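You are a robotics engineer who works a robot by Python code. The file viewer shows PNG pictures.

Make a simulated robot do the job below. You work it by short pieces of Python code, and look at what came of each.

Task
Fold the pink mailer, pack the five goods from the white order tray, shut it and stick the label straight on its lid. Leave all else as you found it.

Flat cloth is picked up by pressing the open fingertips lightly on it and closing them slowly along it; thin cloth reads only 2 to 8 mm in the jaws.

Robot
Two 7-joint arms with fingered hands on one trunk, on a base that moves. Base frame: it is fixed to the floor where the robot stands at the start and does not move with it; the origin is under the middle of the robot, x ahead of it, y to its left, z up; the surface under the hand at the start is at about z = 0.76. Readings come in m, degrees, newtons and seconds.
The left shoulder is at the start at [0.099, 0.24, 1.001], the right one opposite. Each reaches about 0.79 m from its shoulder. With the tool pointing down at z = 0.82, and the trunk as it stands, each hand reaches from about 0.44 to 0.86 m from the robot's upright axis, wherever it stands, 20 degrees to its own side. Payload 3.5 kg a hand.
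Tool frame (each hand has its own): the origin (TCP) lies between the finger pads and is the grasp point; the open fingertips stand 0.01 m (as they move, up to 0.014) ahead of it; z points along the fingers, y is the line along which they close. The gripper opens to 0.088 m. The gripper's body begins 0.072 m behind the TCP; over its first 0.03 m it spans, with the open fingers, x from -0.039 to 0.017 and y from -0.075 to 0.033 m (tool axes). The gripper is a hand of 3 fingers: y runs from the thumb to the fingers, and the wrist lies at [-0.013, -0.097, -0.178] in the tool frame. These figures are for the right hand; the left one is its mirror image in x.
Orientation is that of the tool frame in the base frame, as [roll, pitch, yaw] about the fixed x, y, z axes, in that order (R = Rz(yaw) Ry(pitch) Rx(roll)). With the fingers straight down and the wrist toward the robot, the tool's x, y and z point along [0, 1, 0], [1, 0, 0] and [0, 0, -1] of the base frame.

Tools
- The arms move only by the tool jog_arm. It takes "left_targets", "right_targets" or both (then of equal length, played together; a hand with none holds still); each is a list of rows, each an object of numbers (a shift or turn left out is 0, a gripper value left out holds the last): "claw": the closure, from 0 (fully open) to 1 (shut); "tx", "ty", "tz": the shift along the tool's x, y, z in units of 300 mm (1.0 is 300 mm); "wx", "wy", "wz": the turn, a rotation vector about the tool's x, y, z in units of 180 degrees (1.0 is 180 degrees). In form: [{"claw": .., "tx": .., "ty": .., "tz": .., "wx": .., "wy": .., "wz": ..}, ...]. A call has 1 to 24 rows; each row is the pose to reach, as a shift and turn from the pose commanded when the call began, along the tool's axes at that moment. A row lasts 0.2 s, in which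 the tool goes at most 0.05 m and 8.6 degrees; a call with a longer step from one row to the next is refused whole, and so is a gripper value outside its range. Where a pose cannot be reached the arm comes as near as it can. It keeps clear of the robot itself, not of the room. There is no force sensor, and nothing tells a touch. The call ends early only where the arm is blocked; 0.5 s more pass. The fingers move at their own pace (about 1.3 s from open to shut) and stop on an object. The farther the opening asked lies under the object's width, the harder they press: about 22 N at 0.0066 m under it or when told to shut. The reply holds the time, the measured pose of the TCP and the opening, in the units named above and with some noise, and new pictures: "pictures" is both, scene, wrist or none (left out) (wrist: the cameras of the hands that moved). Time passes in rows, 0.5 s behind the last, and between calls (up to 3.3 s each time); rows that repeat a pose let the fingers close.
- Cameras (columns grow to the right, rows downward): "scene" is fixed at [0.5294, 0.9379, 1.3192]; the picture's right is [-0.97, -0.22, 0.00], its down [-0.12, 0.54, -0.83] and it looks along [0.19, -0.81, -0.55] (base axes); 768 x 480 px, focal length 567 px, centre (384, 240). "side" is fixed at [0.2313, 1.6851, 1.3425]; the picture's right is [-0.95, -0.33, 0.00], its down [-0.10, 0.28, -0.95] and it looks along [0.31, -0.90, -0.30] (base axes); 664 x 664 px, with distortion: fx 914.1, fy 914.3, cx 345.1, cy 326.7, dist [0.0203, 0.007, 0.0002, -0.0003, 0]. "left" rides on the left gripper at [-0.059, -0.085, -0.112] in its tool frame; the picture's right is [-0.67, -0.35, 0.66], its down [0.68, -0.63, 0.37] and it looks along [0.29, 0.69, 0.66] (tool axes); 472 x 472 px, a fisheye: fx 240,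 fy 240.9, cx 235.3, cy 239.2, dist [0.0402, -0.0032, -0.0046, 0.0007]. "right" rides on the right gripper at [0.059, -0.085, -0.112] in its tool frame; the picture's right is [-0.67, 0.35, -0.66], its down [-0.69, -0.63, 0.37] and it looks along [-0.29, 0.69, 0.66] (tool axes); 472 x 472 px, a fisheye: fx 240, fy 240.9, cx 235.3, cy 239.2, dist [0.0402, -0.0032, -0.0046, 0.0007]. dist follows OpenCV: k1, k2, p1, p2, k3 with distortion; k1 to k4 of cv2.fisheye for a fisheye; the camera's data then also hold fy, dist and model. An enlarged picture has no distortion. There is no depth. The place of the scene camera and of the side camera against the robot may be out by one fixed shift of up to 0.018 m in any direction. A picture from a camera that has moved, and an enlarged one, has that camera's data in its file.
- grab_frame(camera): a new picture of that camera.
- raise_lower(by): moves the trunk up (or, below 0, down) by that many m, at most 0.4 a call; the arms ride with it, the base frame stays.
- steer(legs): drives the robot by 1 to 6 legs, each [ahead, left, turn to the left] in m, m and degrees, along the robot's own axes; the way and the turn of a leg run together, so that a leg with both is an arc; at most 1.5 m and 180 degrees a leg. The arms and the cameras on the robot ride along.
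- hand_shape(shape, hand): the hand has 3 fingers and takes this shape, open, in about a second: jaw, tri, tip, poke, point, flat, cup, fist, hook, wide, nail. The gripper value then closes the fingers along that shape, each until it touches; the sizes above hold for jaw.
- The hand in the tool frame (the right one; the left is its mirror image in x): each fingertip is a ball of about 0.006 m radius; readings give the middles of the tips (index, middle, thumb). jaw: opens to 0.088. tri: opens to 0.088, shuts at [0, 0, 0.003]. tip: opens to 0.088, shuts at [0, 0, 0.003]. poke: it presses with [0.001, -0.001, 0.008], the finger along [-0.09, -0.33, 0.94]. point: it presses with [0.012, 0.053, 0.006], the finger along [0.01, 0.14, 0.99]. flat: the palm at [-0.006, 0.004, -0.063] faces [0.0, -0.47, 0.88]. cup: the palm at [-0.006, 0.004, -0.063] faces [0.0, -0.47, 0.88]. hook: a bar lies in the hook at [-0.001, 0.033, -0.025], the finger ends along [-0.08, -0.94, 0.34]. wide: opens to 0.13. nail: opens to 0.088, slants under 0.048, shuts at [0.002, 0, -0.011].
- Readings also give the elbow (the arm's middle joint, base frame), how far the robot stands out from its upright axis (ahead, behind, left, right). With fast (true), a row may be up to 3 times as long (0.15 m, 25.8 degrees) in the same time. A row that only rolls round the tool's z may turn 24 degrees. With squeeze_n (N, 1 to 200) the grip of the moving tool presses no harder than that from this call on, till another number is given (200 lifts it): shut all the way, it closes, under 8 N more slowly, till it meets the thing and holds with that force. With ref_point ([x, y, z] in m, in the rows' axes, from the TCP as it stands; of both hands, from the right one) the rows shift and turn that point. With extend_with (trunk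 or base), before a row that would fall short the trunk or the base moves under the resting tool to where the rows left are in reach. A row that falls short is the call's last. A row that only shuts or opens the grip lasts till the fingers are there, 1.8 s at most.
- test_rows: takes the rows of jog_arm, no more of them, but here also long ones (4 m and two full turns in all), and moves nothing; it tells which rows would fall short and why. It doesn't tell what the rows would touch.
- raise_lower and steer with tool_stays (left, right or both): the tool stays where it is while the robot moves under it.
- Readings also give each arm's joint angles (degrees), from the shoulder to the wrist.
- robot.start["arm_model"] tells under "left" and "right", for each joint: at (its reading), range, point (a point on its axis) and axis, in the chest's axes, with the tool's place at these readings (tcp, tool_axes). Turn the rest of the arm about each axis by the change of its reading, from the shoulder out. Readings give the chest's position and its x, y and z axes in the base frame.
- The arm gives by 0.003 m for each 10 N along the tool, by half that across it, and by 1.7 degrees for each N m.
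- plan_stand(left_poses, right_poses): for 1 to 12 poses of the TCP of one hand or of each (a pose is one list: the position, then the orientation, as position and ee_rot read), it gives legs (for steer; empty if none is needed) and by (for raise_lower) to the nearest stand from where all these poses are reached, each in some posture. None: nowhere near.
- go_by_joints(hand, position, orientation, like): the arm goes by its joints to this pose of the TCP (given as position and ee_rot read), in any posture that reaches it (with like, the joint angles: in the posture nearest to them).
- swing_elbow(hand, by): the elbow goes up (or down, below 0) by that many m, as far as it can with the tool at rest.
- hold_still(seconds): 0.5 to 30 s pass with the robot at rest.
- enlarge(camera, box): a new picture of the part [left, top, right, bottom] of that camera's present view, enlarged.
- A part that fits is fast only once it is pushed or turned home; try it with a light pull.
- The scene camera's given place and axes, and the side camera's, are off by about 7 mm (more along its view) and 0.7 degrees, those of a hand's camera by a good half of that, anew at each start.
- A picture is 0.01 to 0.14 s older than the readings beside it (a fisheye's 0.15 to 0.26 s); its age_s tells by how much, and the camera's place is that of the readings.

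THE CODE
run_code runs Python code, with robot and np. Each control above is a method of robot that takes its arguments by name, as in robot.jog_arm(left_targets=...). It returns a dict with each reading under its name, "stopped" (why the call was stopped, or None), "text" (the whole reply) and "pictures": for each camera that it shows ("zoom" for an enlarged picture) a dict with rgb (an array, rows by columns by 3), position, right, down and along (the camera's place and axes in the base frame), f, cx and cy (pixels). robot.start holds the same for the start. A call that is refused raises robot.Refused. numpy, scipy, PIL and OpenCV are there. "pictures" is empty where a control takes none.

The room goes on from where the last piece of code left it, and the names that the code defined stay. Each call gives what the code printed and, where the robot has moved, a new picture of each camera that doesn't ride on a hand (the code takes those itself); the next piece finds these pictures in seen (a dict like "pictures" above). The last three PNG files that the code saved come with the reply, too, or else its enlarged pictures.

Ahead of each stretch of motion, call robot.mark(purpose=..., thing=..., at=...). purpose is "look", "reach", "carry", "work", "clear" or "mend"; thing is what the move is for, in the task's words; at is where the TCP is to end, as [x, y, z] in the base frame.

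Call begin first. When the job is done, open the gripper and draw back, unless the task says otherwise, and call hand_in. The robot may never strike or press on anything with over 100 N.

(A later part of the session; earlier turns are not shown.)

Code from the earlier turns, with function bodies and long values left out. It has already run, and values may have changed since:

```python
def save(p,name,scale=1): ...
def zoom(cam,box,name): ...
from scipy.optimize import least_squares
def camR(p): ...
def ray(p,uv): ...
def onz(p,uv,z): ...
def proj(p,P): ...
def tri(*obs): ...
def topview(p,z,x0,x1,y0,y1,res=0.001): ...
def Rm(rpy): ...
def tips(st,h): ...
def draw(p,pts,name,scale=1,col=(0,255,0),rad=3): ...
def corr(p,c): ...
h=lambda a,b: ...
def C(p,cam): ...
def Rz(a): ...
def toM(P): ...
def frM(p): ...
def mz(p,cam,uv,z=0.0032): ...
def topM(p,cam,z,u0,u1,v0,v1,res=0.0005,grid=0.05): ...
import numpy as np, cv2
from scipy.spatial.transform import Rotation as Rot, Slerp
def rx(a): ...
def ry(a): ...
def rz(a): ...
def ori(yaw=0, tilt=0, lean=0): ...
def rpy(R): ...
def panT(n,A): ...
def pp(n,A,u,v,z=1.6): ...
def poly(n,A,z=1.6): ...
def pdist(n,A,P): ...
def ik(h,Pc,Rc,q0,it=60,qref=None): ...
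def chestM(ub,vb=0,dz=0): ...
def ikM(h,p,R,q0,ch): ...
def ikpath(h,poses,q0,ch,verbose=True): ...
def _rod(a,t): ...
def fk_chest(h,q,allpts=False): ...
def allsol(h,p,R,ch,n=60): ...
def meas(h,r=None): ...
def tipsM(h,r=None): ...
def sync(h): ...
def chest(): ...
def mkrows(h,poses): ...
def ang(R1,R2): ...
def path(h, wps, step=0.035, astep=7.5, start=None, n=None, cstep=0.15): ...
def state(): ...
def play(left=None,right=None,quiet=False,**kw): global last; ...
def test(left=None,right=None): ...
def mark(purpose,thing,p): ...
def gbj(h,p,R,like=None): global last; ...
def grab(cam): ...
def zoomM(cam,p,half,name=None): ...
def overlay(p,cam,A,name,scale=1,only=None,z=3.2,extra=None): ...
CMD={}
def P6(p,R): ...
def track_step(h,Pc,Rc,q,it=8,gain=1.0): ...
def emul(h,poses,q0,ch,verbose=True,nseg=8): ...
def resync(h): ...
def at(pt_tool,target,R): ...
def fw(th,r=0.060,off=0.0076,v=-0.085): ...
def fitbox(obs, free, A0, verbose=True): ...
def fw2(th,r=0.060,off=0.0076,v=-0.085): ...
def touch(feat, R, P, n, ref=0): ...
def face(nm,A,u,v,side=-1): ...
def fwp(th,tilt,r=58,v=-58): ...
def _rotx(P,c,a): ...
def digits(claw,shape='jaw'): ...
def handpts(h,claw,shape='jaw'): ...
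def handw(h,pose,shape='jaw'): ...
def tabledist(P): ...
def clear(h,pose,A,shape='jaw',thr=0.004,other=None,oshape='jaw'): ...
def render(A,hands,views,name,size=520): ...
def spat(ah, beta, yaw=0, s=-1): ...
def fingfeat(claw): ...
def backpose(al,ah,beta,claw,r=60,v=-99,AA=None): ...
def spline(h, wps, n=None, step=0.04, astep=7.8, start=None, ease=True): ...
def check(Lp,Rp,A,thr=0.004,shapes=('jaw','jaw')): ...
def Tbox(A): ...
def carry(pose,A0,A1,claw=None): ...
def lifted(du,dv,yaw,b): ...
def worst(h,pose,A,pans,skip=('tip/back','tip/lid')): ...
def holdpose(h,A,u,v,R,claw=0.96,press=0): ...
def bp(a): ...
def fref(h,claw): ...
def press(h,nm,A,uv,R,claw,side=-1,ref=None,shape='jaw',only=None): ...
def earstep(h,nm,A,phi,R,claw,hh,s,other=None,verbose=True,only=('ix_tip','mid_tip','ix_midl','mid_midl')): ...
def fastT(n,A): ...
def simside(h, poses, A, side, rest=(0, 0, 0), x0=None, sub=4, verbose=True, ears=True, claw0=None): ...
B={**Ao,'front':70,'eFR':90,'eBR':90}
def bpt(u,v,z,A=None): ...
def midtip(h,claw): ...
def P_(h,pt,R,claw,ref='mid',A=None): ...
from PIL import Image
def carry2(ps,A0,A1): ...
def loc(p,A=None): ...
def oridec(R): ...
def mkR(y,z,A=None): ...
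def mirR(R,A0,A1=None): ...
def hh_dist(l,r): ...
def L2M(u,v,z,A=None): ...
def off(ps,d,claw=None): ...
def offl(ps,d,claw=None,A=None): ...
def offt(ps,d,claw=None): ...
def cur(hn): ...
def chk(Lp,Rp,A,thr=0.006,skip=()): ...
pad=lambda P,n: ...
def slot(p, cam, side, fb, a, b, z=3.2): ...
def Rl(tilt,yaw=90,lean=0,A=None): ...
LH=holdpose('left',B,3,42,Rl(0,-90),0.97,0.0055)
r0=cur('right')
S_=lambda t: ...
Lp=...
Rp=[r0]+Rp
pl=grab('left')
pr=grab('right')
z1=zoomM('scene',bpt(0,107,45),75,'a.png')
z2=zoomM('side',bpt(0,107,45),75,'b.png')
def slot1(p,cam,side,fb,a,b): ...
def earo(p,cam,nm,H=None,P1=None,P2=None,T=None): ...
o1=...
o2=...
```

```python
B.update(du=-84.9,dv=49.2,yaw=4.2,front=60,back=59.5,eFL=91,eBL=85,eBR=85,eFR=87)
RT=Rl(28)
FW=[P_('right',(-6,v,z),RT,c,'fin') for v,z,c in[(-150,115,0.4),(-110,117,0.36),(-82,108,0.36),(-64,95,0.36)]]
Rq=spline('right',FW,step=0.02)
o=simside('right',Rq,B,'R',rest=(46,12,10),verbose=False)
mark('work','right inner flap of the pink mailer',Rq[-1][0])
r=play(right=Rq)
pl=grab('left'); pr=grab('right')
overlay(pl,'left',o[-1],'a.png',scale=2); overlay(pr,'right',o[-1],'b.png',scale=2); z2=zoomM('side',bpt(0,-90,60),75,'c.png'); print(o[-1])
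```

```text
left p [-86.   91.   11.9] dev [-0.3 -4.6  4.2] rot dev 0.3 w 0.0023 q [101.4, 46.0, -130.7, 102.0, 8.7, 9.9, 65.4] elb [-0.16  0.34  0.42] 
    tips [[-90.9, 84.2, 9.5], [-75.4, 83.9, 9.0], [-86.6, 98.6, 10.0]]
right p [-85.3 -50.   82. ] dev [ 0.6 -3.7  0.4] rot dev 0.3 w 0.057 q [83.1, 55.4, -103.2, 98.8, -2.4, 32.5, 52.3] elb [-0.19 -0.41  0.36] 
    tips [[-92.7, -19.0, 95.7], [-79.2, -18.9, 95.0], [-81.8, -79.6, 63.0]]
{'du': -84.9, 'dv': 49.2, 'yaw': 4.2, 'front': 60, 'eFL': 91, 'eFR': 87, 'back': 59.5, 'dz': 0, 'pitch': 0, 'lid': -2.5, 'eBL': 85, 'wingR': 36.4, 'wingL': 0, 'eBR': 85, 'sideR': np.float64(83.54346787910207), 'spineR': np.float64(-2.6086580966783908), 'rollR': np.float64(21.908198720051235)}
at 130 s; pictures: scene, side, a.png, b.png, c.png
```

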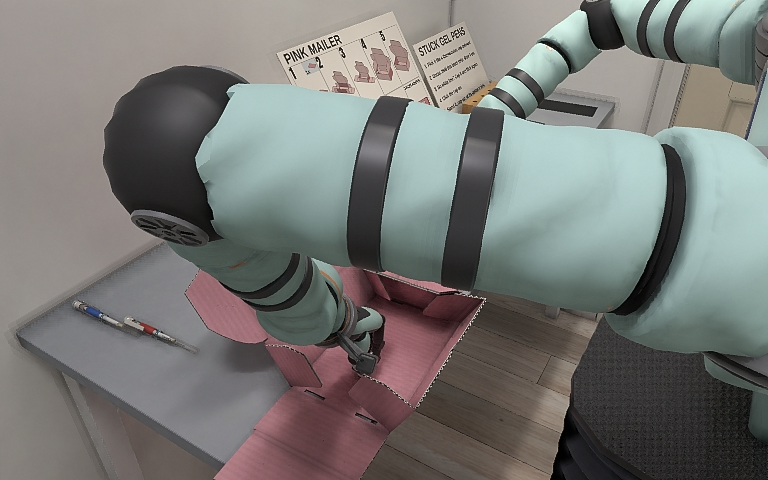

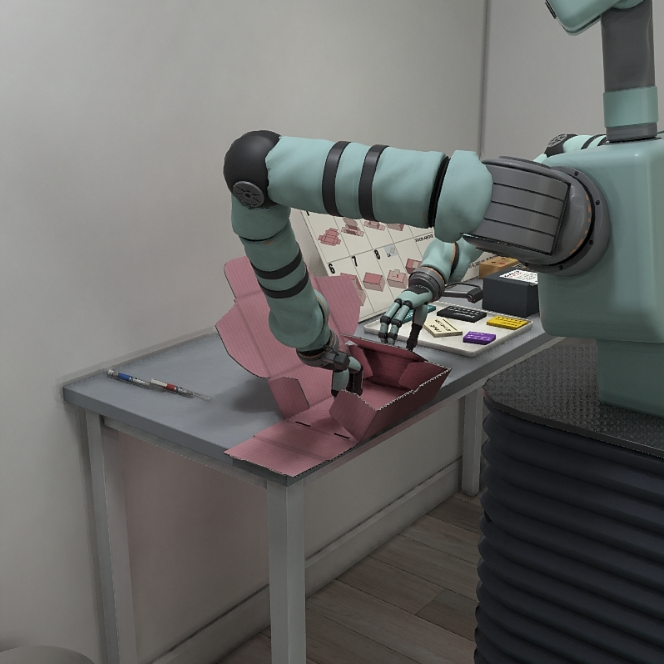

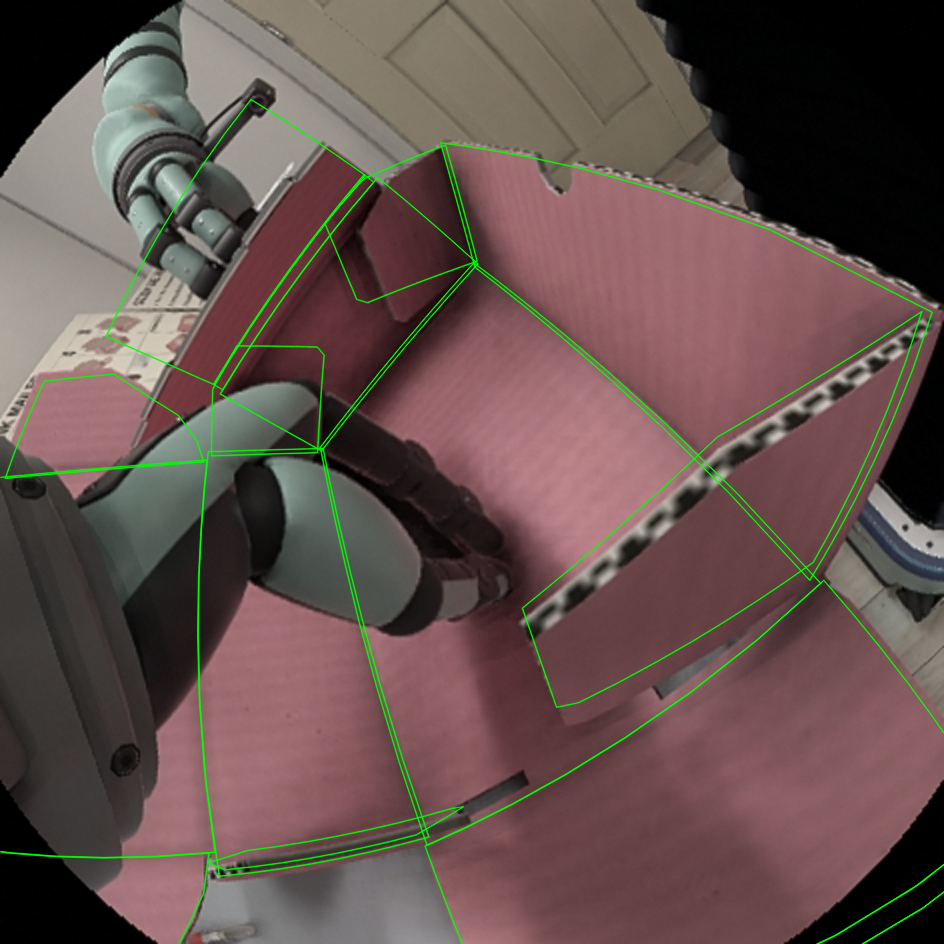

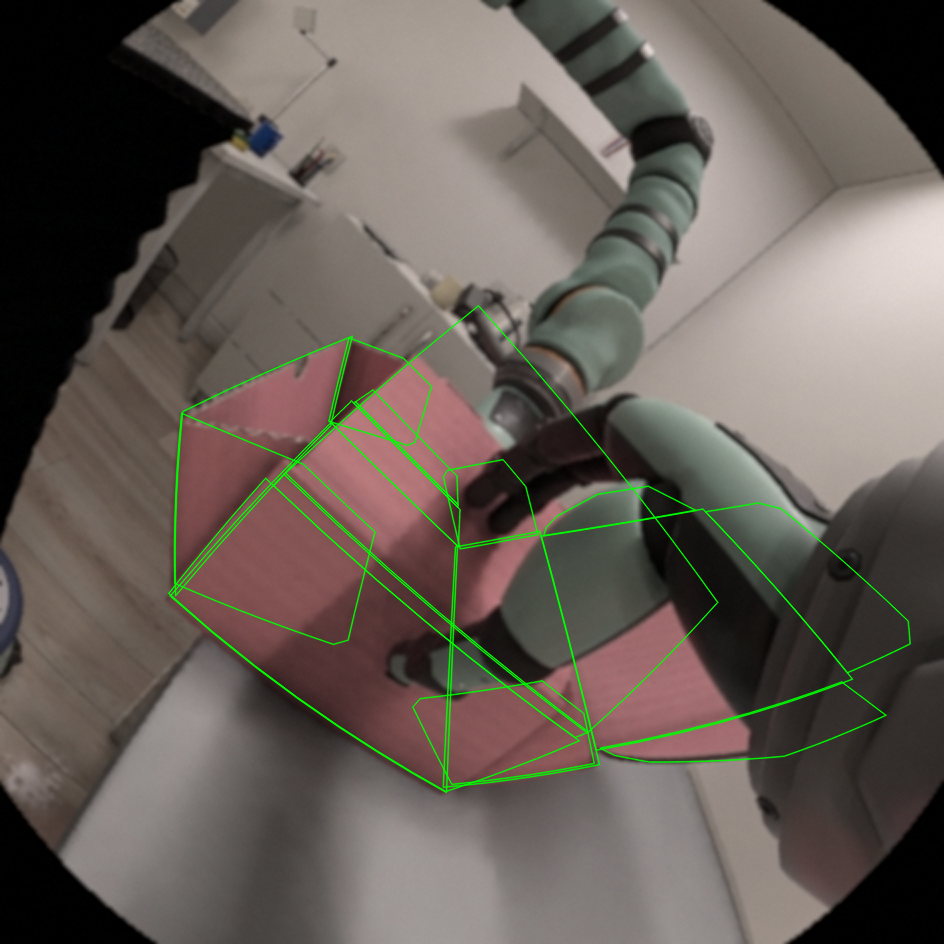

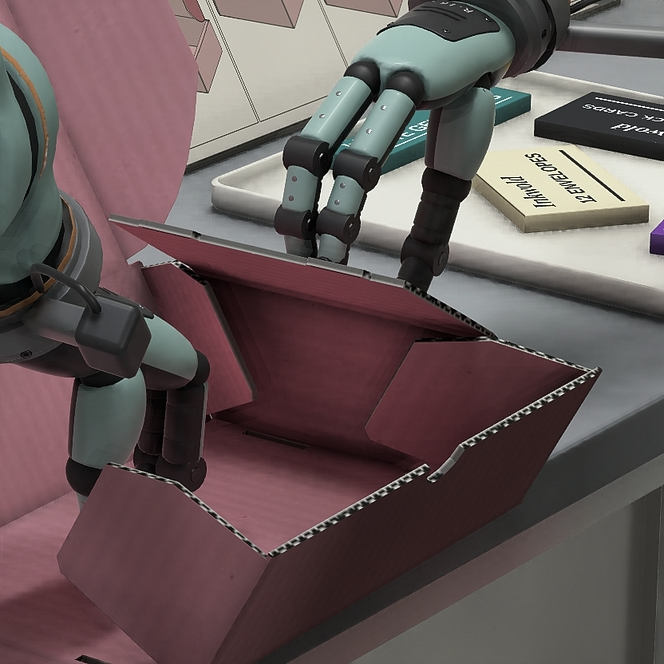

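```python
B.update(sideR=84,spineR=36,rollR=39,eFR=112,eBR=110)
def earpt(nm,A,s):
    sg=1 if nm[2]=='L' else -1; t=-1 if nm[1]=='F' else 1
    hh=64+(50.7-64)*(s-41.5)/24.5; a=pp(nm,A,t*(70+hh),sg*(107.5+s)); k=np.array([13.3,24.5])/np.hypot(13.3,24.5)
    b=pp(nm,A,t*(70+hh+10*k[1]),sg*(107.5+s+10*k[0])); return a,(b-a)/0.01
def axpt(hn,dg,claw,back):
    D=digits(claw)[dg]; d=(D[2]-D[3]); p=(D[3]+d/np.linalg.norm(d)*back)/1000
    return p*[-1,1,1] if hn=='left' else p
def earhold(th,sF,sB,pitch=12,back=8,rad=6.5,dep=0,A=None,x0=None):
    A={**(A or B),'front':th,'back':th}; (a,na),(b,nb)=earpt('eFL',A,sF),earpt('eBL',A,sB); ta=a+na*(rad-dep)/1000; tb=b+nb*(rad-dep)/1000
    def mk(x):
        Rr=rz(A['yaw']+x[4])@Rot.from_euler('x',-pitch,degrees=True).as_matrix()@Rot.from_euler('y',-x[3],degrees=True).as_matrix()@np.array([[0,0,-1.],[1,0,0],[0,-1,0]]).T
        return (x[:3]/1000,Rr,float(np.clip(x[5],0,1)))
    def f(x):
        p,R,c=mk(x); return np.r_[p+R@axpt('left','th',c,back)-ta,p+R@axpt('left','mid',c,back)-tb]*1000
    s=least_squares(f,np.r_[(ta+tb)*500,8,0,0.4],bounds=([-np.inf]*5+[0],[np.inf]*5+[1])); return mk(s.x),s.x,np.abs(s.fun).max(),A
for th in(60,65,70,75,80,85,90):
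    ps,x,e,A=earhold(th,58,60,pitch=-12)
    print(th,np.round(loc(ps[0]),1),np.round(x[3:],2),round(e,1),*oridec(rz(-B['yaw'])@ps[1]),{k:v for k,v in clear('left',ps,A,thr=0.006).items()})
```

```text
60 [ -3.4 103.3  87.6] [6.23 5.35 0.1 ] 0.0 [0.99 0.07 0.11] [ 0.09 -0.97 -0.21] {'th_prox/eFL': 5, 'th_tip/eFL': 1, 'mid_midl/eBL': 2, 'mid_tip/eBL': 0}
65 [ -3.4 103.5  85.3] [7.27 6.45 0.28] 0.0 [0.99 0.09 0.12] [ 0.11 -0.97 -0.21] {'th_prox/eFL': 5, 'th_tip/eFL': 1, 'mid_midl/eBL': 1, 'mid_tip/eBL': 0}
70 [ -3.3 103.8  82.3] [8.71 7.98 0.46] 0.0 [0.98 0.11 0.15] [ 0.14 -0.97 -0.21] {'th_prox/eFL': 4, 'th_tip/eFL': 0, 'mid_midl/eBL': 1, 'mid_tip/eBL': 0}
75 [ -3.1 104.1  78.7] [10.8  10.22  0.63] 0.0 [0.97 0.14 0.18] [ 0.17 -0.96 -0.21] {'th_prox/eFL': 4, 'th_tip/eFL': 0, 'mid_midl/eBL': 1, 'mid_tip/eBL': 0}
80 [ -3.  104.4  74.5] [14.1  13.72  0.79] 0.0 [0.95 0.18 0.24] [ 0.23 -0.95 -0.21] {'th_prox/eFL': 3, 'th_tip/eFL': 0, 'mid_midl/eBL': 1, 'mid_tip/eBL': 0}
85 [ -2.8 104.6  69.6] [19.96 19.8   0.95] 0.0 [0.91 0.25 0.33] [ 0.33 -0.92 -0.21] {'th_prox/eFL': 2, 'th_tip/eFL': 0, 'mid_midl/eBL': 1, 'mid_tip/eBL': 0}
90 [ -2.  104.5  64.4] [22.18 29.27  1.  ] 2.9 [0.85 0.38 0.37] [ 0.48 -0.85 -0.21] {'th_prox/eFL': -2, 'th_tip/eFL': -1, 'mid_midl/eBL': 1, 'mid_tip/eBL': -1}
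at 130 s; pictures: none, as the robot has not moved
```

```python
def earhold(th,sF=54,sB=57.5,pitch=12,yaw=3,rad=6.5,dep=0,A=None,thB=None):
    A={**(A or B),'front':th,'back':th if thB is None else thB}; (a,na),(b,nb)=earpt('eFL',A,sF),earpt('eBL',A,sB); ta=a+na*(rad-dep)/1000; tb=b+nb*(rad-dep)/1000
    def mk(x):
        Rr=rz(A['yaw']+yaw)@Rot.from_euler('x',pitch,degrees=True).as_matrix()@Rot.from_euler('y',-x[3],degrees=True).as_matrix()@np.array([[0,0,-1.],[1,0,0],[0,-1,0]]).T
        return (x[:3]/1000,Rr,float(np.clip(x[4],0,1)))
    def f(x):
        p,R,c=mk(x); w=np.array([1,0.2,1]); Q=rz(-A['yaw']); return np.r_[w*(Q@(p+R@axpt('left','th',c,9)-ta)),w*(Q@(p+R@axpt('left','mid',c,10)-tb))]*1000
    s=least_squares(f,np.r_[(ta+tb)*500,8,0.4],bounds=([-np.inf]*4+[0.01],[np.inf]*4+[1])); return mk(s.x),s.x,np.round(s.fun/np.array([1,.2,1]*2),1),A
for th in(60,65,70,75,80,85,88,90):
    ps,x,e,A=earhold(th,yaw=3+(th-60)*0.15)
    print(th,np.round(loc(ps[0]),1),np.round(x[3:],2),e,{k:v for k,v in clear('left',ps,A,thr=0.012).items() if k[-3:] not in('eFL','eBL') or v<3},{k:v for k,v in clear('right',cur('right'),A,thr=0.02).items() if k[-3:] in('ngR','lid')})
E0=earhold(60)[0]; l0=cur('left'); sl=Slerp([0,1],Rot.from_matrix([l0[1],E0[1]])); S_=lambda t:sl(t).as_matrix(); print(ang(l0[1],E0[1]))
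Lp=spline('left',[(L2M(2,46,35),S_(0.03),0.97),(L2M(0,62,85),S_(0.28),0.85),(L2M(-2,88,110),S_(0.65),0.4),off(E0,(0,0,8))],step=0.04,astep=8.2)
chk(Lp,None,B,0.008); test(left=Lp)
```

```text
60 [ -4.9 101.8  87.2] [5.75 0.01] [ 0.1  1.1  0.  -0.1 -1.1 -0. ] {'th_tip/eFL': 0, 'mid_midl/eBL': 0, 'mid_tip/eBL': 0} {}
65 [ -4.9 102.   85.2] [6.52 0.19] [-0.  1.  0.  0. -1. -0.] {'th_tip/eFL': 0, 'mid_midl/eBL': 0, 'mid_tip/eBL': 0} {}
70 [ -4.9 102.3  82.5] [7.59 0.38] [-0.   1.1  0.   0.  -1.1 -0. ] {'th_tip/eFL': 0, 'mid_midl/eBL': 0, 'mid_tip/eBL': 0} {}
75 [ -4.9 102.8  79.3] [9.08 0.55] [-0.   1.4  0.   0.  -1.4 -0. ] {'th_tip/eFL': 0, 'mid_midl/eBL': 0, 'mid_tip/eBL': 1} {}
80 [ -4.8 103.2  75.4] [11.33  0.72] [-0.   1.8  0.   0.  -1.8 -0. ] {'th_tip/eFL': 0, 'mid_midl/eBL': -1, 'mid_tip/eBL': 1} {}
85 [ -4.9 103.7  70.9] [15.05  0.89] [-0.   2.4  0.   0.  -2.4 -0. ] {'th_tip/eFL': 0, 'mid_midl/eBL': -1, 'mid_tip/eBL': 1} {}
88 [ -5.  104.1  67.9] [18.75  0.98] [-0.   2.7  0.   0.  -2.7 -0. ] {'th_tip/eFL': 0, 'mid_midl/eBL': -1, 'mid_tip/eBL': 1} {}
90 [ -5.  104.1  65.9] [19.13  1.  ] [-1.4  2.7  0.2  1.4 -2.7 -0.2] {'th_tip/eFL': 0, 'mid_midl/eBL': -2, 'mid_tip/eBL': 0} {}
111.40248890188322
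0 L [ 2 46 42]  | R [ -8 -95  82] sideR:th_tip 0 spineR:th_tip 3 rollR:ix_tip -6 | 
1 L [ 1 50 61]  | R [ -8 -95  82]  | 
2 L [ 1 56 74]  | R [ -8 -95  82]  | 
3 L [ 0 61 84]  | R [ -8 -95  82]  | 
4 L [ 0 67 92]  | R [ -8 -95  82]  | 
5 L [-1 72 98]  | R [ -8 -95  82]  | 
6 L [ -1  78 104]  | R [ -8 -95  82]  | 
7 L [ -1  83 108]  | R [ -8 -95  82]  | 
8 L [ -2  87 110]  | R [ -8 -95  82]  | 
9 L [ -2  91 110]  | R [ -8 -95  82]  | 
10 L [ -3  94 108]  | R [ -8 -95  82]  | 
11 L [ -4  97 106]  | R [ -8 -95  82]  | 
12 L [ -4 100 101]  | R [ -8 -95  82]  | 
13 L [ -5 102  95] eFL:th_tip 7 eBL:mid_tip 8 | R [ -8 -95  82]  | 
every row is in reach
left fingertips at the last pose, as now bent (base frame): [[0.677, 0.49, 0.86], [0.681, 0.492, 0.846], [0.665, 0.495, 0.854]]
at 130 s; pictures: scene, side
```

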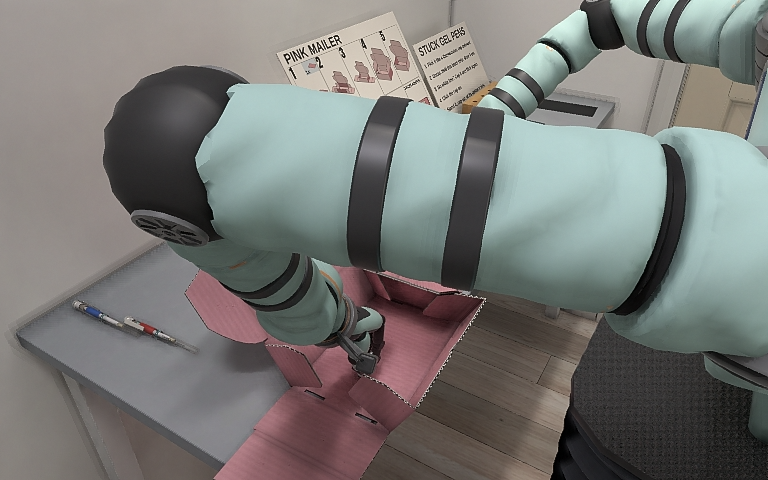

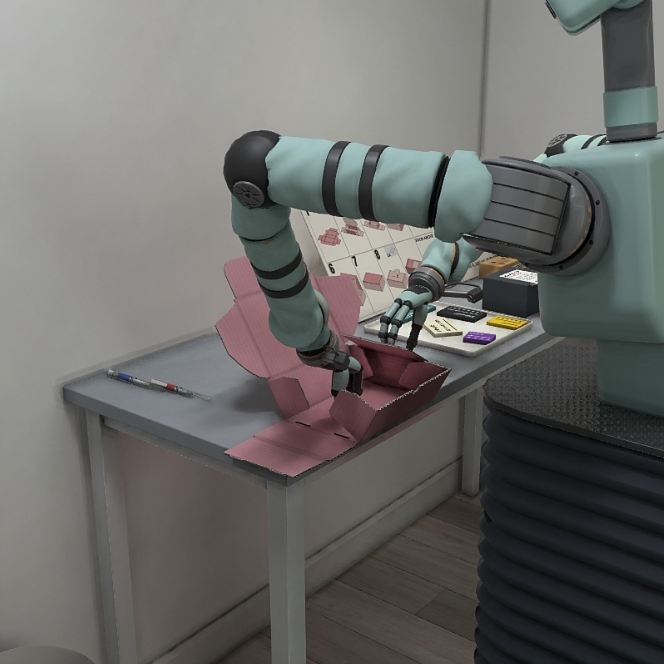

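```python
mark('reach','left ears of the pink mailer',Lp[-1][0])
r=play(left=Lp)
pl=grab('left'); pr=grab('right')
overlay(pl,'left',B,'a.png',scale=2); z1=zoomM('scene',bpt(0,107,60),70,'b.png'); z2=zoomM('side',bpt(0,107,60),70,'c.png')
```

```text
left p [-96.3 150.3  93.5] dev [ 0.9 -0.1 -1.7] rot dev 0.2 w 0.0817 q [43.8, 74.4, -84.9, 114.9, 73.2, 42.3, 42.3] elb [-0.33  0.5   0.3 ] 
    tips [[-48.1, 150.8, 103.9], [-47.2, 154.8, 88.0], [-145.9, 144.3, 88.8]]
right p [-84.6 -46.9  82.8] dev [ 1.3 -0.5  1.2] rot dev 0.3 w 0.0571 q [83.0, 55.4, -103.2, 98.8, -2.4, 32.5, 52.2] elb [-0.19 -0.41  0.36] 
    tips [[-92.1, -15.9, 96.5], [-78.1, -15.0, 96.0], [-81.2, -76.5, 63.8]]
at 133 s; pictures: scene, side, a.png, b.png, c.png
```

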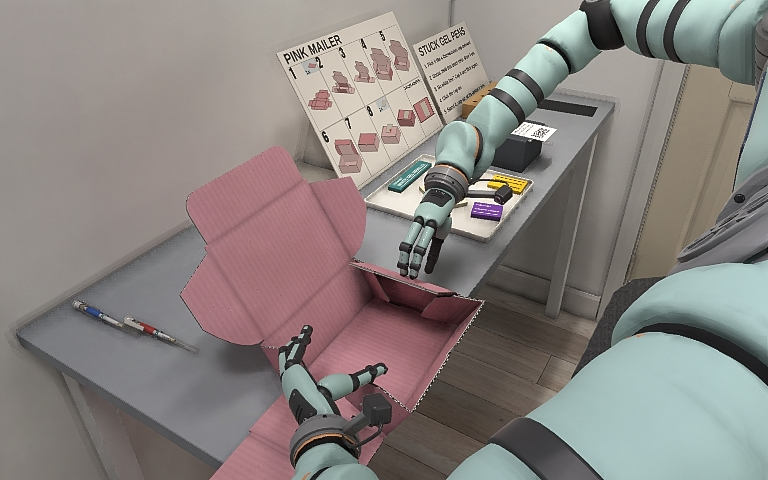

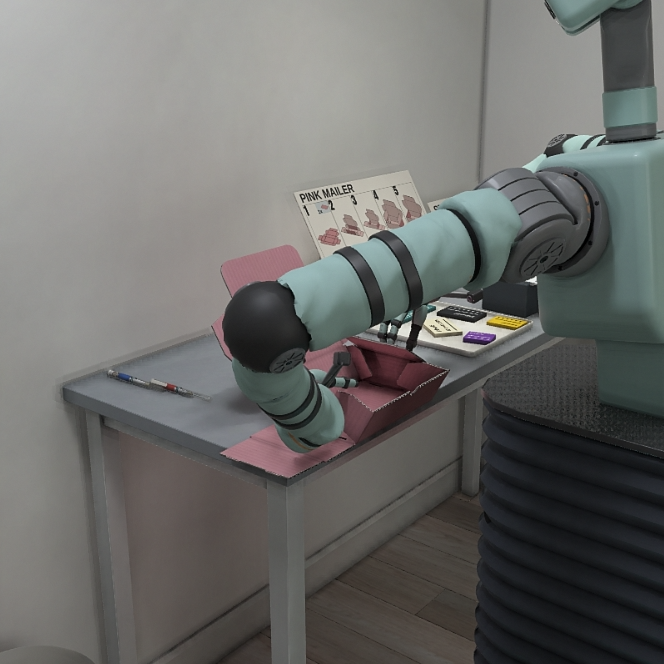

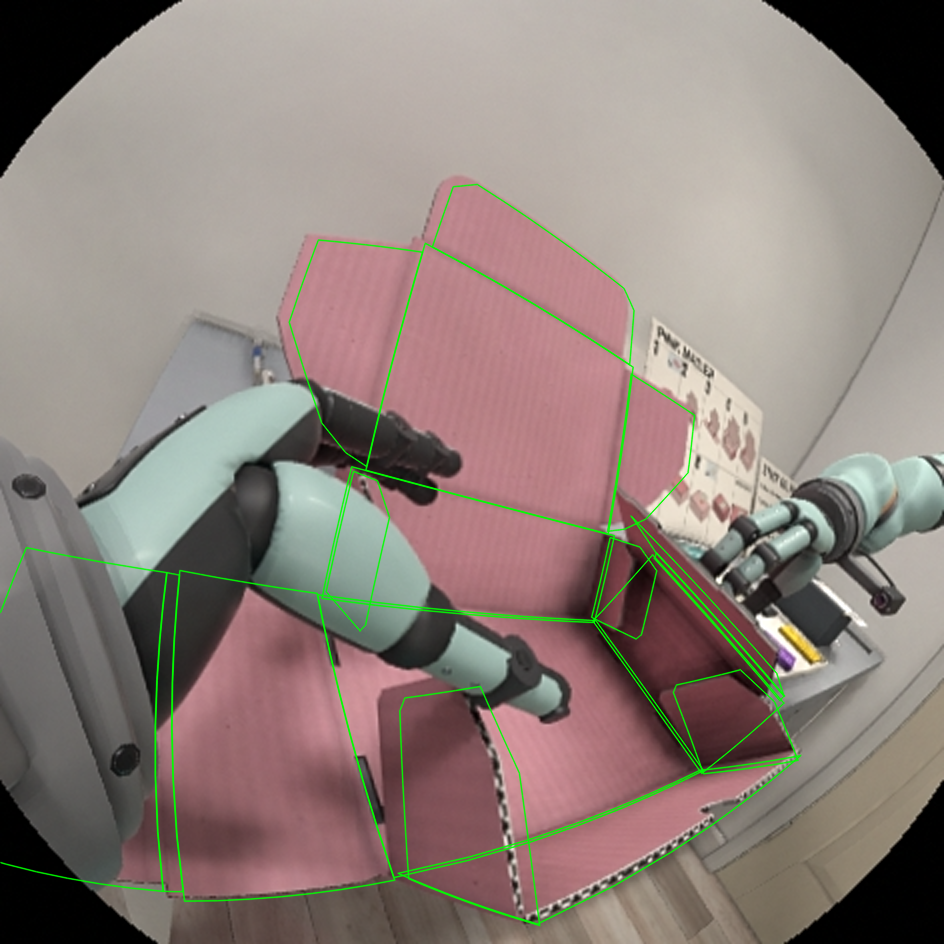

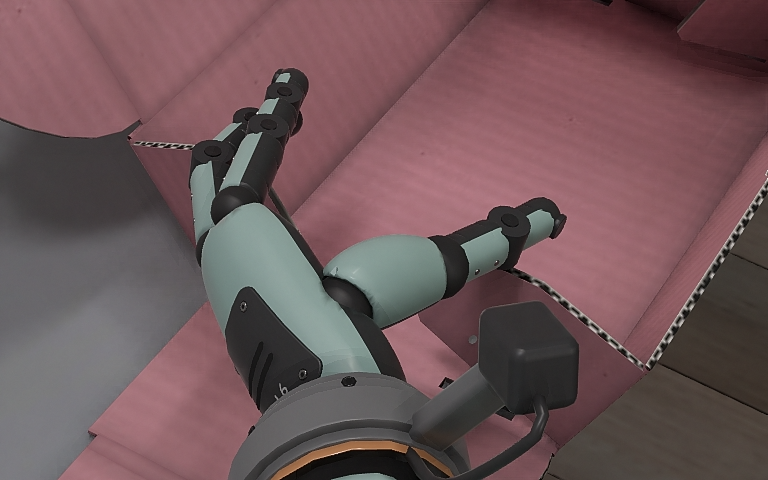

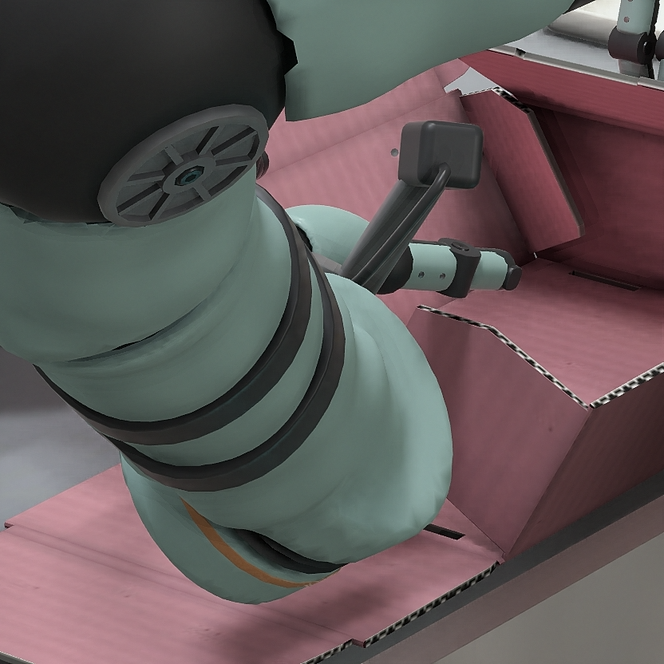

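```python
o1=earo(z1,'scene','eBL',H=(132,143))+earo(z1,'scene','eFL',H=(645,368))+[(z1,'scene',np.array((91,433.)),'sideL',(71,180.5,3.2)),(z1,'scene',np.array((553,452.)),'sideL',(-71,110.5,3.2))]
o2=earo(z2,'side','eFL',(587,405),(492,328),(420,307))+earo(z2,'side','eBR',(452,92),(497,90),(534,110),(583,230))+slot1(z2,'side','R','B',(570,272),(638,288))+[(z2,'side',np.array((462,536.)),'base',(-51.5,104.5,3.2)),(z2,'side',np.array((357,643.)),'sideL',(-71,180.5,3.2)),(z2,'side',np.array((6,524.)),'sideL',(71,180.5,3.2))]
A=fitbox(o1+o2,['du','dv','yaw','front','back','eFL','eBR'],B)
def avgmeas(hn,n=8):
    P=[];T=[]
    for i in range(n):
        r=robot.grab_frame(camera=hn); 
        for k in r:
            pass
        P.append(r)
    return P
r=robot.grab_frame(camera='left'); print([k for k in r.keys()]); print(r['text'][:1500])
```

```text
{'du': -83.9, 'dv': 53.5, 'yaw': 4.0, 'front': 62.2, 'eFL': 93.6, 'eFR': 112, 'back': 59.8, 'dz': 0, 'pitch': 0, 'lid': -2.5, 'eBL': 85, 'wingR': 36.4, 'wingL': 0, 'eBR': 120.7, 'sideR': 84, 'spineR': 36, 'rollR': 39} [ 0.9  1.1 -2.4 -0.7 -1.8 -1.8  1.1  0.3  0.3  4.4 -1.5 -0.6  0.7 -0.1  6.2  3.3 -0.5 -2.1 -0.8  3.2 -0.3 -4.9 -1.5 -0.8 -3.3  0.7 -2.2  2.6  5.6 -0.8 -0.8
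 -1. ]
['stopped', 'text', 'taken', 'pictures']
taken
at 133 s; pictures: none, as the robot has not moved
```

```python
import cv2
CAMOFF={'left':np.array([-0.059,-0.085,-0.112]),'right':np.array([0.059,-0.085,-0.112])}
def avgpos(hn,n=10):
    P=[toM(np.array(robot.grab_frame(camera=hn)['pictures'][hn]['position']))-CMD[hn][1]@CAMOFF[hn] for i in range(n)]
    P=np.array(P); return P.mean(0),P.std(0)
for hn in('left','right'):
    m,s=avgpos(hn); print(hn,np.round((m-CMD[hn][0])*1000,1),np.round(s*1000,1))
B.update(du=-83.9,dv=53.5,yaw=4.0,front=62,back=60,eFL=92.5,eBR=118)
def drawhand(p,cam,hands,A,name,scale=1.5,only=None):
    im=cv2.resize(np.ascontiguousarray(p['rgb']),None,fx=scale,fy=scale,interpolation=cv2.INTER_CUBIC); c=C(p,cam)
    def px(P): 
        uv=np.array([proj(c,frM(x))[0] for x in np.atleast_2d(P)]); return (uv+.5)*scale-.5
    for nm in (only or []):
        Q=poly(nm,A); Q=np.vstack([Q,Q[:1]]); Q=np.vstack([np.linspace(a,b,6) for a,b in zip(Q[:-1],Q[1:])]); cv2.polylines(im,[np.round(px(Q)*16).astype(np.int32)],False,(0,255,0),1,cv2.LINE_AA,4)
    for hn,ps in hands:
        n,P,r=handw(hn,ps)
        for a,x,rr in zip(n,P,r):
            if a.endswith(('tip','midl')):
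                u=px(x)[0]; d=x-toM(np.array(p['position'])); e=np.cross(d,[0,0,1.]); e/=np.linalg.norm(e); rad=np.linalg.norm(px(x+e*rr)[0]-u)
                cv2.circle(im,tuple(np.round(u*16).astype(int)),int(rad*16),(255,255,0),1,cv2.LINE_AA,4)
    Image.fromarray(im).save(name)
drawhand(z1,'scene',[('left',cur('left'))],B,'a.png',only=['eFL','eBL']); drawhand(z2,'side',[('left',cur('left'))],B,'b.png',only=['eFL','eBL'])
z3=zoom('left',[150,170,330,400],'c.png'); drawhand(z3,'left',[('left',cur('left'))],B,'c.png',2,only=['eFL','eBL'])
```

```text
left [ 0.8 -0.3  0.7] [0. 0. 0.]
right [ 1.5 -1.8 -1.9] [0. 0. 0.]
at 133 s; pictures: a.png, b.png, c.png
```

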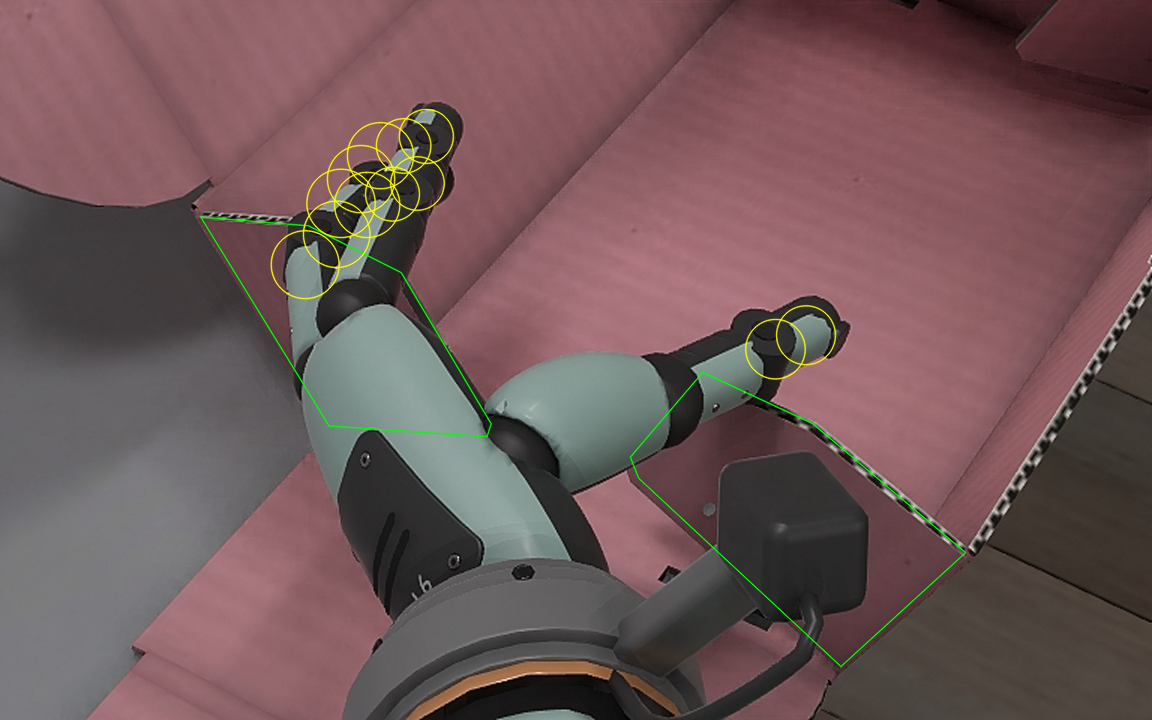

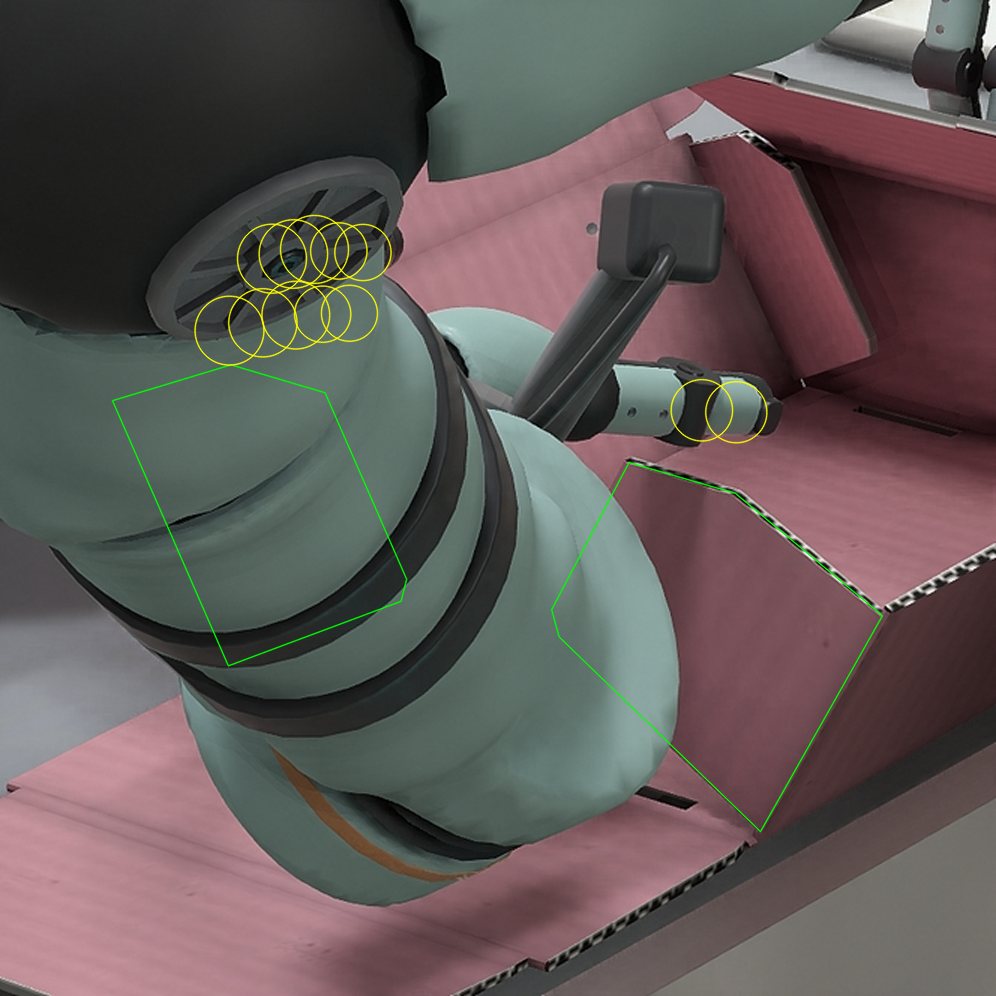

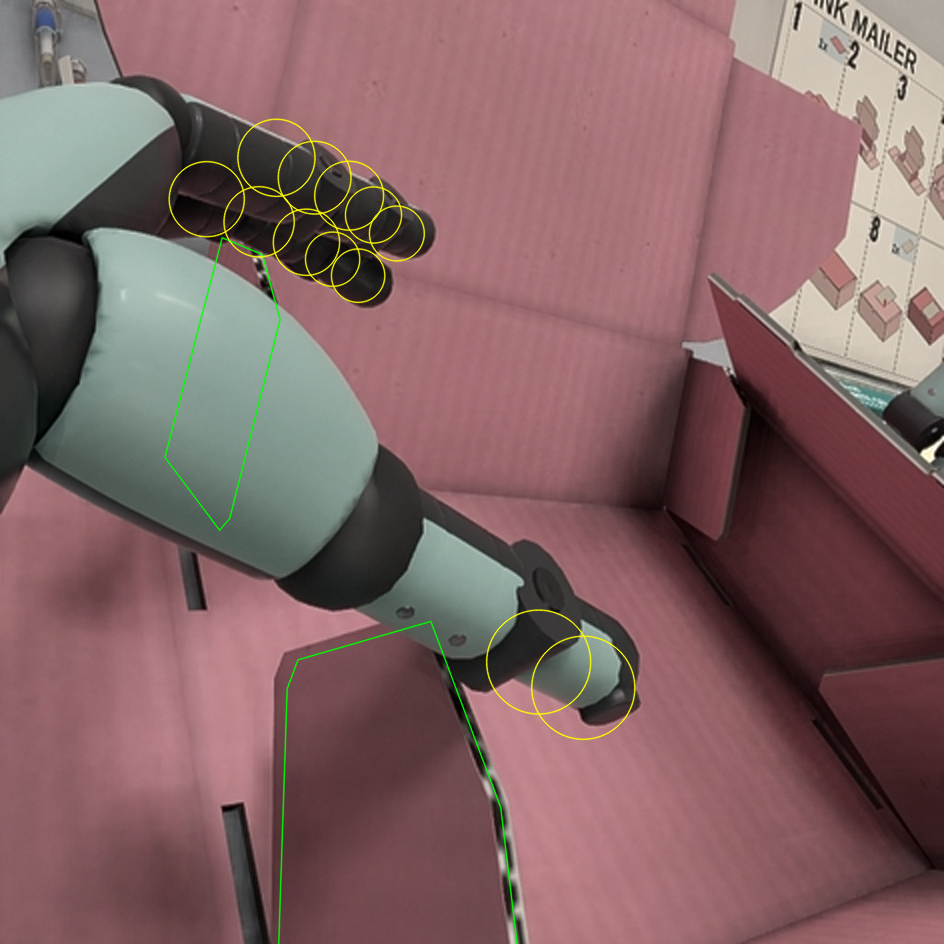

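```python
def EH(th,dep=2.5,**k): return earhold(th,yaw=3+(th-60)*0.15,dep=dep,**k)
E0=EH(61)[0]; print(np.round(loc(E0[0]),1),E0[2],np.round(loc(cur('left')[0]),1))
Lp=[off(E0,(0,0,5)),off(E0,(0,0,2)),E0]+[EH(t)[0] for t in(62.5,65,67.5,70,72.5,75)]
mark('work','front and back walls of the pink mailer',Lp[-1][0])
r=play(left=Lp)
A=EH(75)[3]
z1=zoomM('scene',bpt(0,60,60),110,'a.png'); drawhand(z1,'scene',[('left',cur('left'))],A,'a.png',only=['eFL','eBL','front','back'])
z2=zoomM('side',bpt(0,0,60),100,'b.png'); drawhand(z2,'side',[('left',cur('left'))],A,'b.png',only=['eFL','eBL','front','back'])
pl=grab('left'); overlay(pl,'left',A,'c.png',scale=2)
```

```text
[ -4.9 101.   84.3] 0.04415585979306999 [-6.6 97.5 95.2]
left p [-94.5 154.1  77.3] dev [ 1.4 -0.8  0.5] rot dev 0.2 w 0.0376 q [41.1, 71.5, -84.1, 110.9, 69.3, 46.2, 39.9] elb [-0.33  0.49  0.29] 
    tips [[-69.1, 152.4, 85.1], [-72.3, 156.9, 71.8], [-119.5, 148.5, 73.7]]
right p [-85.  -47.1  82.8] dev [ 0.9 -0.8  1.2] rot dev 0.3 w 0.0573 q [82.9, 55.3, -103.2, 98.7, -2.4, 32.6, 52.1] elb [-0.19 -0.41  0.36] 
    tips [[-92.4, -16.1, 96.5], [-77.3, -15.4, 96.8], [-81.6, -76.7, 63.8]]
at 137 s; pictures: scene, side, a.png, b.png, c.png
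```

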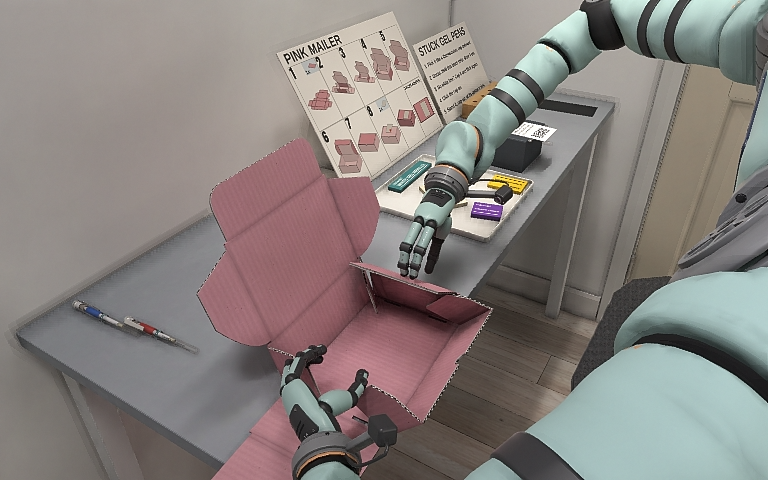

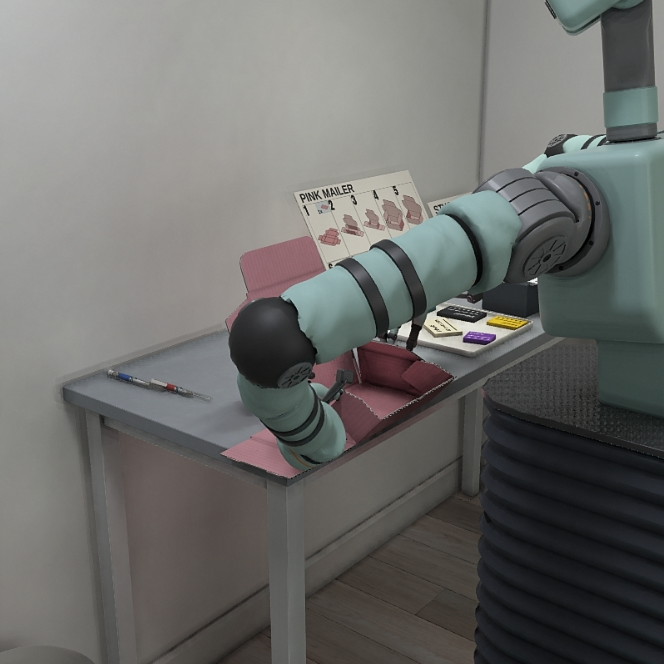

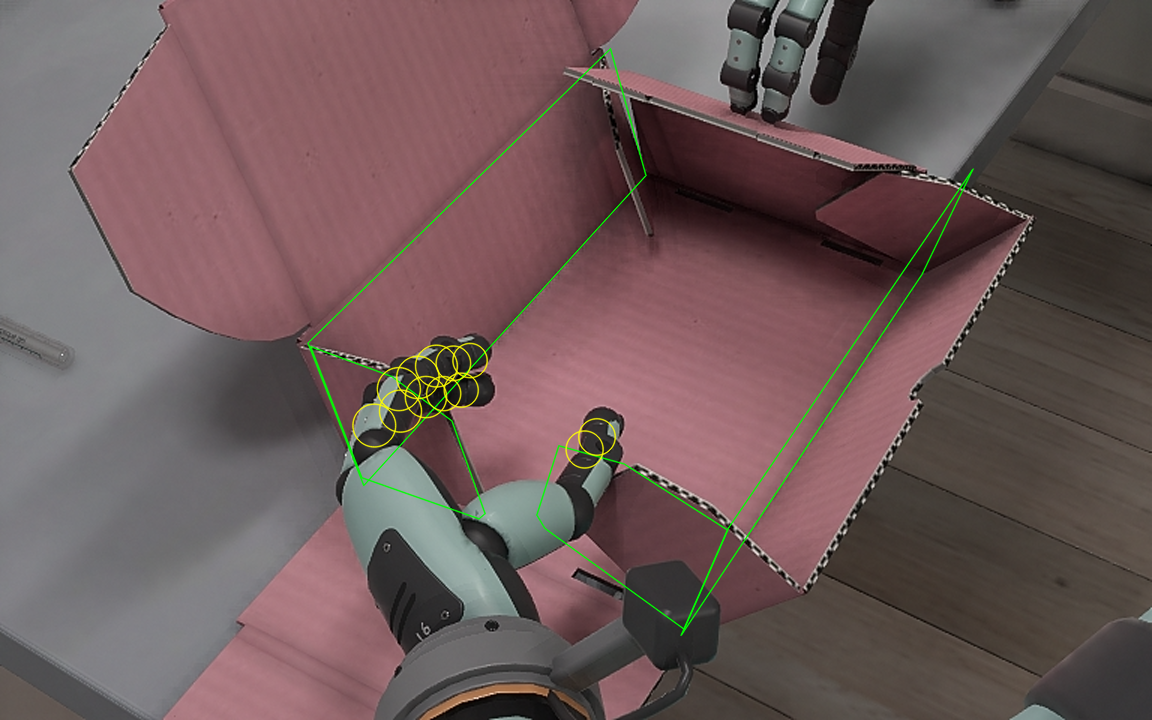

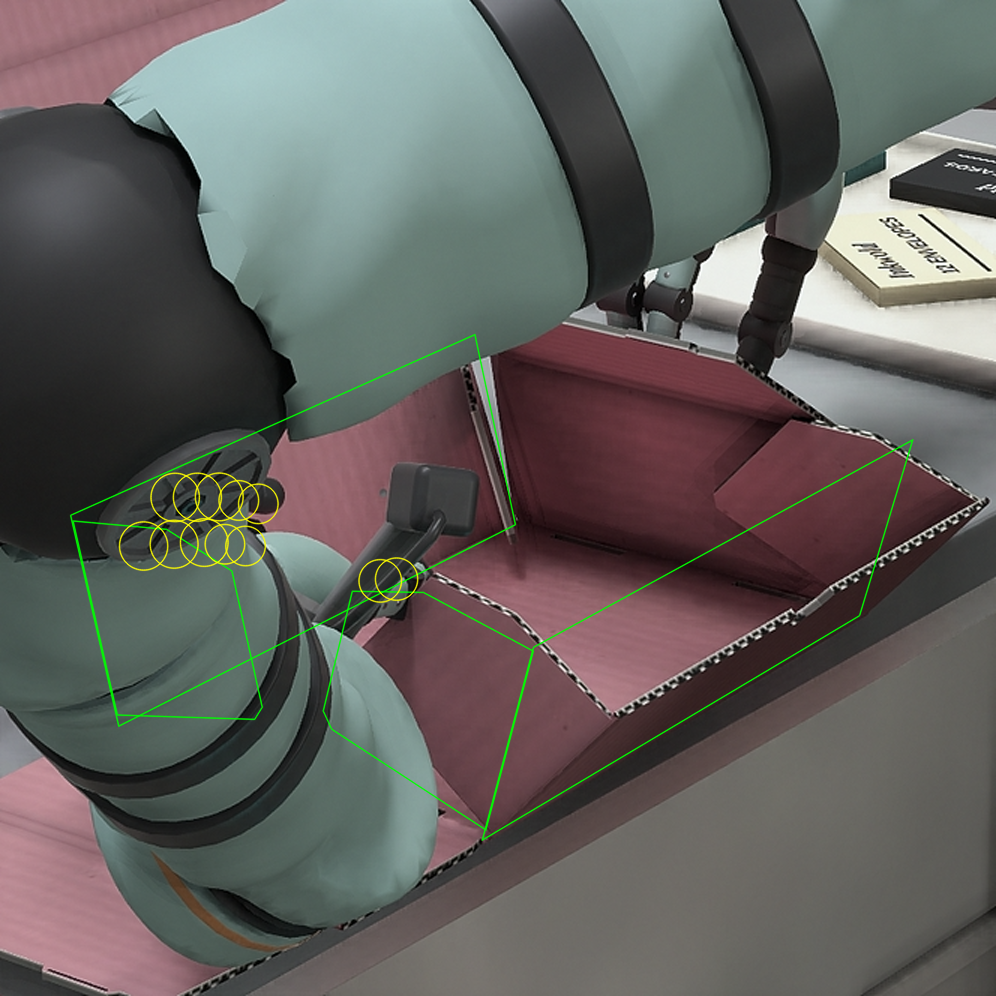

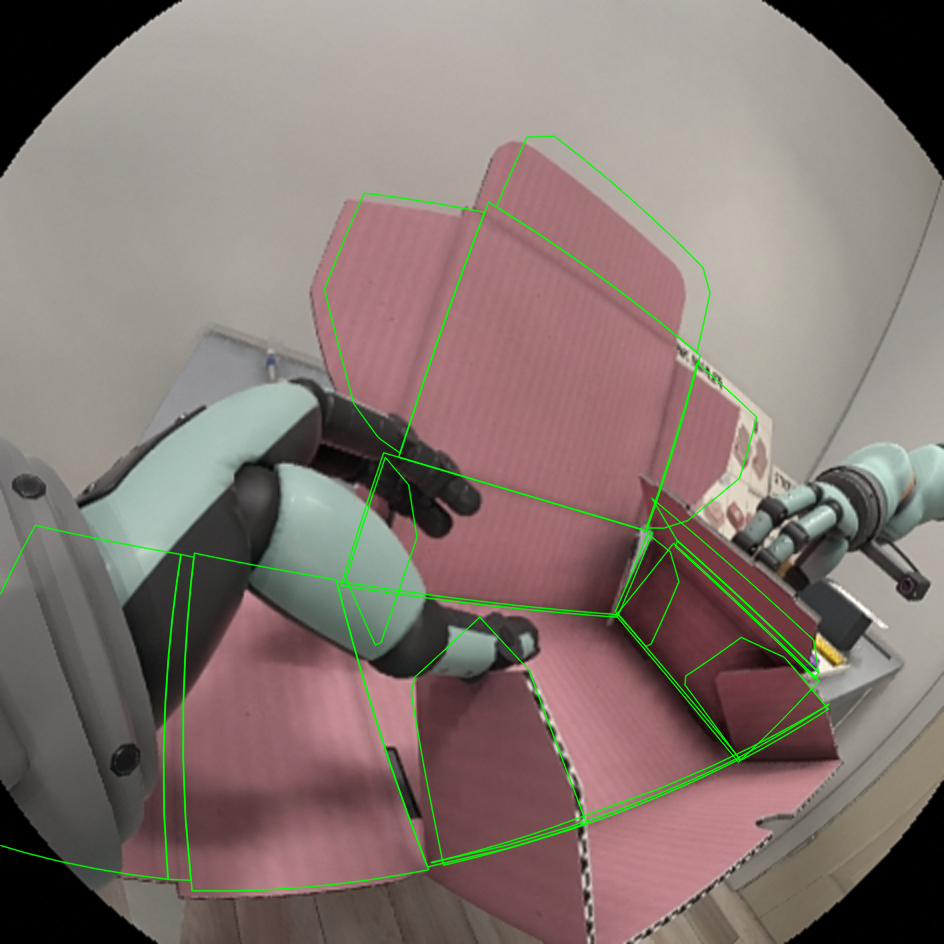

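```python
z1=zoomM('scene',bpt(55,-95,55),45,'a.png'); z2=zoomM('side',bpt(0,-95,55),55,'b.png'); pr=grab('right'); overlay(pr,'right',A,'c.png',scale=2,only=['base'])
```

```text
at 137 s; pictures: a.png, b.png, c.png
```

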